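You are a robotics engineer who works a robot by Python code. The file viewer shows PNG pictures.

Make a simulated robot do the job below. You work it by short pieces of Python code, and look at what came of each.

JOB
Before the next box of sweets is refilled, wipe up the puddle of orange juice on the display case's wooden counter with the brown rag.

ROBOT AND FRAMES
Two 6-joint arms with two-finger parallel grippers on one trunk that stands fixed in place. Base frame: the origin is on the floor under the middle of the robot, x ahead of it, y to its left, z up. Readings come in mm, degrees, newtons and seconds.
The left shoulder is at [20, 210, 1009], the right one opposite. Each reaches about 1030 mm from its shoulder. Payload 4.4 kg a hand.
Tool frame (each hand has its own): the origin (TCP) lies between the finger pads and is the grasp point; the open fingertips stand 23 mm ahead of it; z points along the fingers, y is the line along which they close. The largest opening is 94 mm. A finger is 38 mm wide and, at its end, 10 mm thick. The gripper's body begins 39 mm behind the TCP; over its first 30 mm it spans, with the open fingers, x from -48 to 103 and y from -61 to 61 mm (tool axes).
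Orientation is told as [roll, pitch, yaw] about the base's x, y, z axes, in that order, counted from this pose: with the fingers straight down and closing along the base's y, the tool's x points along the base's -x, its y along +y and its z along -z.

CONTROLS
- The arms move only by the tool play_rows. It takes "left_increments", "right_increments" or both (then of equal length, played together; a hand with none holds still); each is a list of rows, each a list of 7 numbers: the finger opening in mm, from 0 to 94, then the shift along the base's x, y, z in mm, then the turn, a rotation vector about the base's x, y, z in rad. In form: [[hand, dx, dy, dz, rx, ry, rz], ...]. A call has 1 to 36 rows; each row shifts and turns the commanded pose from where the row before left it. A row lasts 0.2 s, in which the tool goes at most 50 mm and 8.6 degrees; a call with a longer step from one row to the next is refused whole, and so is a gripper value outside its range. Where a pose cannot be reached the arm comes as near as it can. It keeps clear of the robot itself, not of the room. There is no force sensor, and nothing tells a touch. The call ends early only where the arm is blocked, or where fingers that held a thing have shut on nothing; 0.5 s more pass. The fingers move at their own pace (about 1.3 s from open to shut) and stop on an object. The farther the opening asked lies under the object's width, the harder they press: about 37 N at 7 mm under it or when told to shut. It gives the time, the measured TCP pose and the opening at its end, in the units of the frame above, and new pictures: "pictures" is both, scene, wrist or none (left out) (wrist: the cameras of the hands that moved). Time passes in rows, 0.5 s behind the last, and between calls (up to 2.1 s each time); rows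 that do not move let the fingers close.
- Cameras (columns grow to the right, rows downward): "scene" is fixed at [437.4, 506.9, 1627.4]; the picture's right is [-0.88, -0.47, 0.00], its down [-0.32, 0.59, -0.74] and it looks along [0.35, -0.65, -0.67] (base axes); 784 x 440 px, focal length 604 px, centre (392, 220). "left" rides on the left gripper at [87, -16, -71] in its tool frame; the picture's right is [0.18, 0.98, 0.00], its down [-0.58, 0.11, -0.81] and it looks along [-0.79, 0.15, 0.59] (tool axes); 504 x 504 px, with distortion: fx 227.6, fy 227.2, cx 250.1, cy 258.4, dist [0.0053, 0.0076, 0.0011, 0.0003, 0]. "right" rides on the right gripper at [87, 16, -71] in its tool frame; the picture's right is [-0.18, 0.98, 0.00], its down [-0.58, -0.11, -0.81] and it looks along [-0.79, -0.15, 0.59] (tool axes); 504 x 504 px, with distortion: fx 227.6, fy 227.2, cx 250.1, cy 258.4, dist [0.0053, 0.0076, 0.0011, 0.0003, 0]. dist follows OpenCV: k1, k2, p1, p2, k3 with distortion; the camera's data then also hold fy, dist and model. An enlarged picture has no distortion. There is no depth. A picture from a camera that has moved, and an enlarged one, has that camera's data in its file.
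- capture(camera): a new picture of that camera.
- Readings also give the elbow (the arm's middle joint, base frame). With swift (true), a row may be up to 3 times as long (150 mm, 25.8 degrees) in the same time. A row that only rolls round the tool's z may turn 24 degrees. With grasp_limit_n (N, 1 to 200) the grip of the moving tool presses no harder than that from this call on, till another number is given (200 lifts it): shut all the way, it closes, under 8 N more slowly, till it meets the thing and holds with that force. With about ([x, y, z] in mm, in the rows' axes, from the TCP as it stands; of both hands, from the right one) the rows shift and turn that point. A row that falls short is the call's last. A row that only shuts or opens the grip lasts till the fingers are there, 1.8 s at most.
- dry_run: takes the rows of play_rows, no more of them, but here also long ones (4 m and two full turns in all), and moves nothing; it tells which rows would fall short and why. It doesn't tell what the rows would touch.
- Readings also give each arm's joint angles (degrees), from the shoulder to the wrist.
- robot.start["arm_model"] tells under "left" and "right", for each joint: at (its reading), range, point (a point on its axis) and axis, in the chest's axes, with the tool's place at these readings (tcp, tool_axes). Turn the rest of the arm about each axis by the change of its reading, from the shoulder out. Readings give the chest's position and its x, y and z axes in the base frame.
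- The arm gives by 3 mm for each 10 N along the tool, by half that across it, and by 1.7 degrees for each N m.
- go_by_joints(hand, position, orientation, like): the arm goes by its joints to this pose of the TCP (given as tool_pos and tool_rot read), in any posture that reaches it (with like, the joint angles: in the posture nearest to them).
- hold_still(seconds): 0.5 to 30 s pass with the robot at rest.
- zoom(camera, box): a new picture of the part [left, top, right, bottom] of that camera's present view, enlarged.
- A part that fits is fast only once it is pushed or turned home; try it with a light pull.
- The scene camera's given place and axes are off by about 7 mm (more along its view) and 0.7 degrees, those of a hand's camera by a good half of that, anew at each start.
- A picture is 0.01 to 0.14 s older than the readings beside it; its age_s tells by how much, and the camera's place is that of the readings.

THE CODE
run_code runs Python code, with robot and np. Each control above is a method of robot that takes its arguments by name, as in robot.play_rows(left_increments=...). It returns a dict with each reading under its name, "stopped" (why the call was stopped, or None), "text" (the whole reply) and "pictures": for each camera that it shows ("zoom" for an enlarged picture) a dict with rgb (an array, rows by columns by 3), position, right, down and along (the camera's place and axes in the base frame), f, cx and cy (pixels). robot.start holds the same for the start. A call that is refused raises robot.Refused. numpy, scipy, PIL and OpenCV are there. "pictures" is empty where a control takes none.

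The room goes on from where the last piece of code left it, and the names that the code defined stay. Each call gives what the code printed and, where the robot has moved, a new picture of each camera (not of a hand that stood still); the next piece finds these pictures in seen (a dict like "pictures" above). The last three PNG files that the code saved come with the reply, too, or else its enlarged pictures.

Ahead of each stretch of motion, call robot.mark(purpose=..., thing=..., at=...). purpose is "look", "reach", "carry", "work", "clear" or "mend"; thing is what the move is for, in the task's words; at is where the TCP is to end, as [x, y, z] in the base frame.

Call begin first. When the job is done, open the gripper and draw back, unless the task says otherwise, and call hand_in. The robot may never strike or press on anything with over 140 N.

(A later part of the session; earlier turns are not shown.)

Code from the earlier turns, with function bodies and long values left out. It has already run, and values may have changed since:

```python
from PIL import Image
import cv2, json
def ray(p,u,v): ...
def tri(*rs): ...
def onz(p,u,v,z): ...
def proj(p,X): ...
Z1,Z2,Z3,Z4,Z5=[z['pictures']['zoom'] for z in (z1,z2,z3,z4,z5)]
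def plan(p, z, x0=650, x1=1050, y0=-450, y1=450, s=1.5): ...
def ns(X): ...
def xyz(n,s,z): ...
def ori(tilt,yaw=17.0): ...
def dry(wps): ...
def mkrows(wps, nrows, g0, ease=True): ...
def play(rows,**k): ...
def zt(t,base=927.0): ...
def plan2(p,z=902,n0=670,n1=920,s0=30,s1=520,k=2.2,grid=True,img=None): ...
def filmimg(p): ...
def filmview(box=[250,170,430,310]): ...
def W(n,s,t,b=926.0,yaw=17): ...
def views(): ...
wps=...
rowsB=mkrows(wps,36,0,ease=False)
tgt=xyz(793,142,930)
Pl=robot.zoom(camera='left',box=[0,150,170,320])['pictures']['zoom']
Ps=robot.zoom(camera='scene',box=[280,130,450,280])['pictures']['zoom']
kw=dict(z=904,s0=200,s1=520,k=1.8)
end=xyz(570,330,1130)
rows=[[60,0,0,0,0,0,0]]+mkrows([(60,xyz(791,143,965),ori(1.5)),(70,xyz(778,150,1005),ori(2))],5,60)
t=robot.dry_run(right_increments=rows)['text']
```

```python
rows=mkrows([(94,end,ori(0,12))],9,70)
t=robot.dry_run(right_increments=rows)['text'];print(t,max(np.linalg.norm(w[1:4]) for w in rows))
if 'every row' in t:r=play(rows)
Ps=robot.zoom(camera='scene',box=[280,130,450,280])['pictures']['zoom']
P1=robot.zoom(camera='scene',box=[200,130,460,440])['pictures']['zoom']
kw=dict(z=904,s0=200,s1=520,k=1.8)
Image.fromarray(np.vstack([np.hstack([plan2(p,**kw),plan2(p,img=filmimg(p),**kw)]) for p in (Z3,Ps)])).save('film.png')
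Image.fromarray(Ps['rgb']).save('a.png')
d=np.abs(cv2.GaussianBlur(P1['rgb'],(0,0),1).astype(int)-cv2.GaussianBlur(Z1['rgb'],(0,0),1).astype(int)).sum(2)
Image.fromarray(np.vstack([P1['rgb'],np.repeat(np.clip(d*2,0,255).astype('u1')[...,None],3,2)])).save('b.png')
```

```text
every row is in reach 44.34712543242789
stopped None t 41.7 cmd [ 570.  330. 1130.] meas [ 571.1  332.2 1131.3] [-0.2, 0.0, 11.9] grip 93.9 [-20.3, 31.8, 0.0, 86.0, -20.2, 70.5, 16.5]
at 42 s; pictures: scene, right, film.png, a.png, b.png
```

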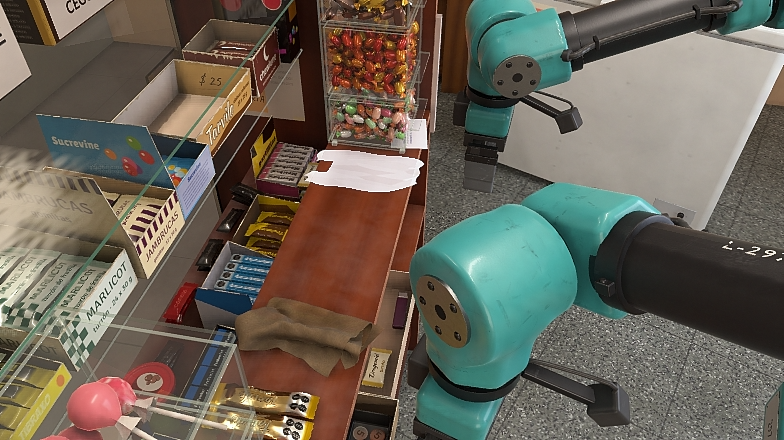

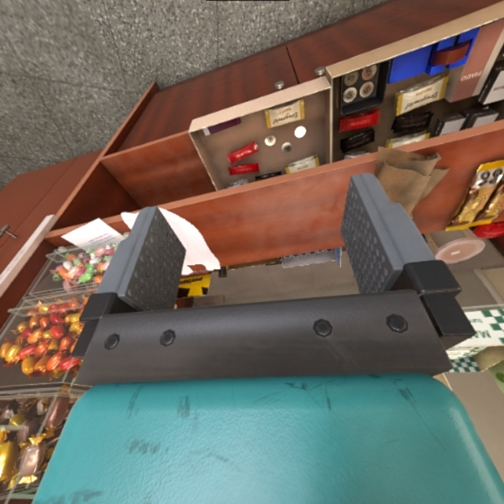

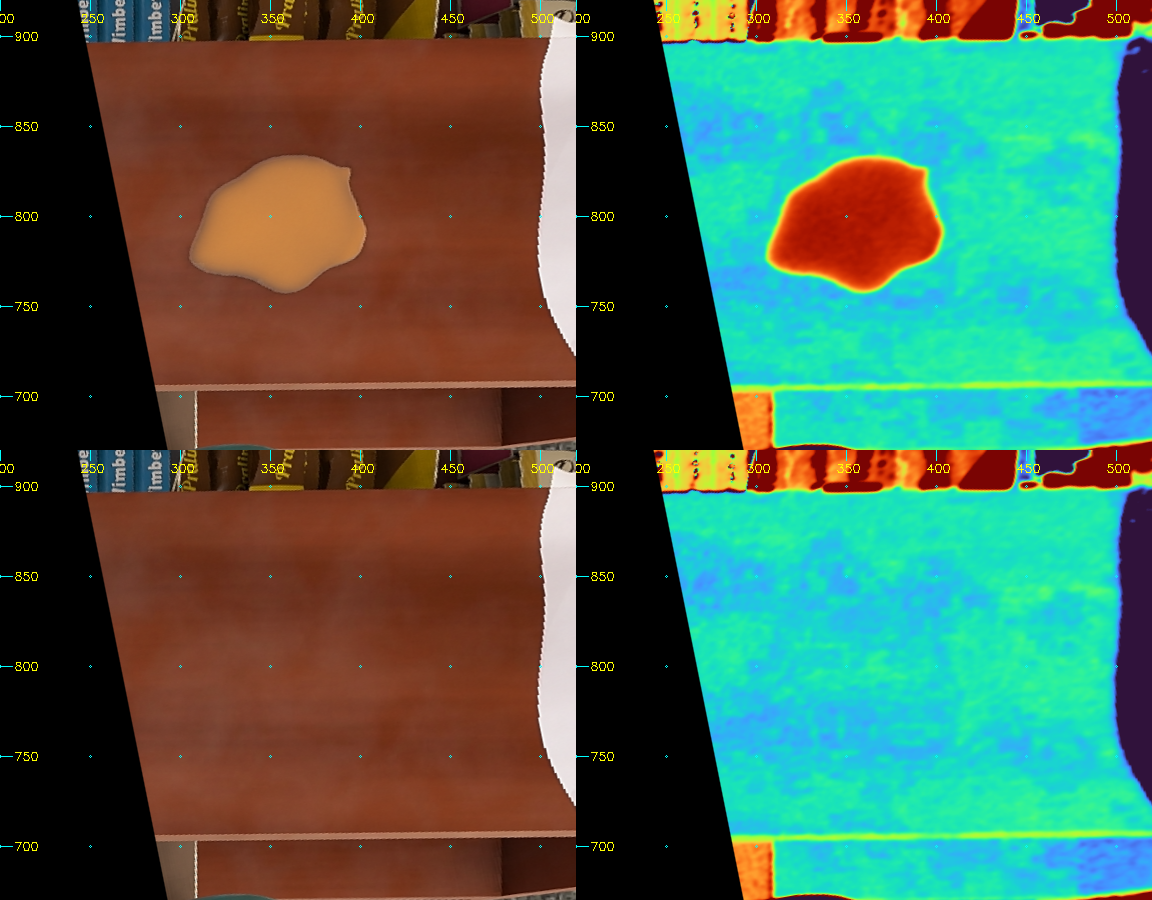

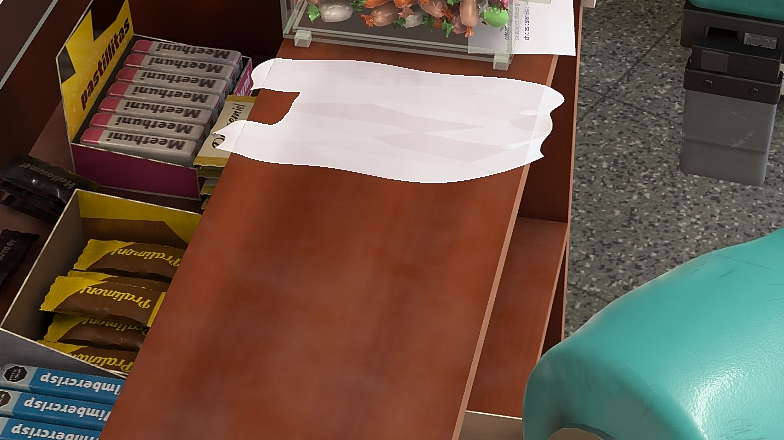

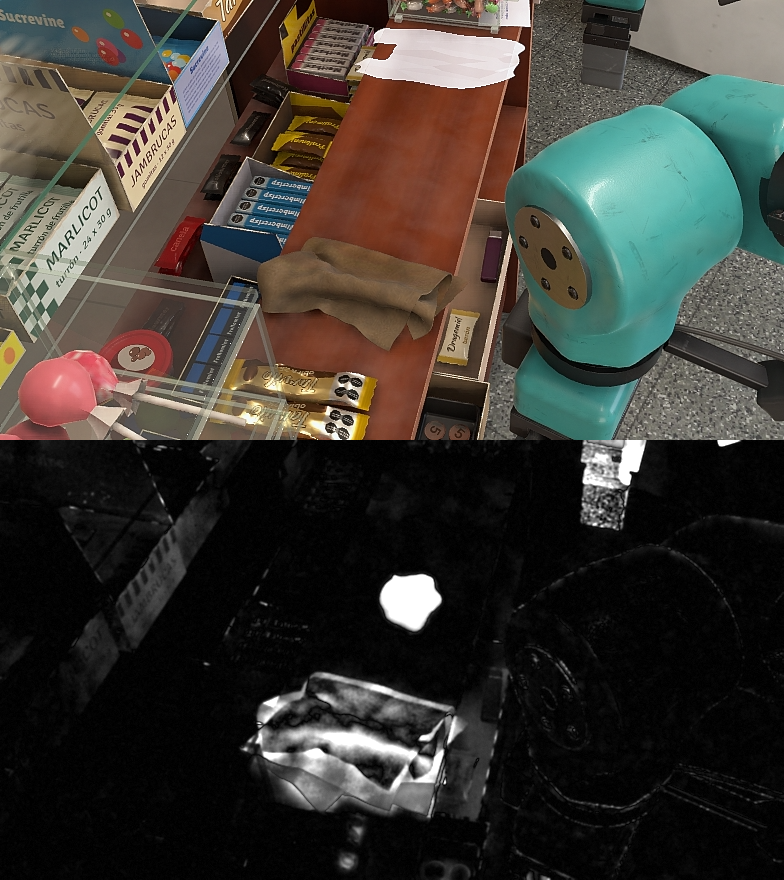

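Request:
hand_in()

```text
Handed in.
```

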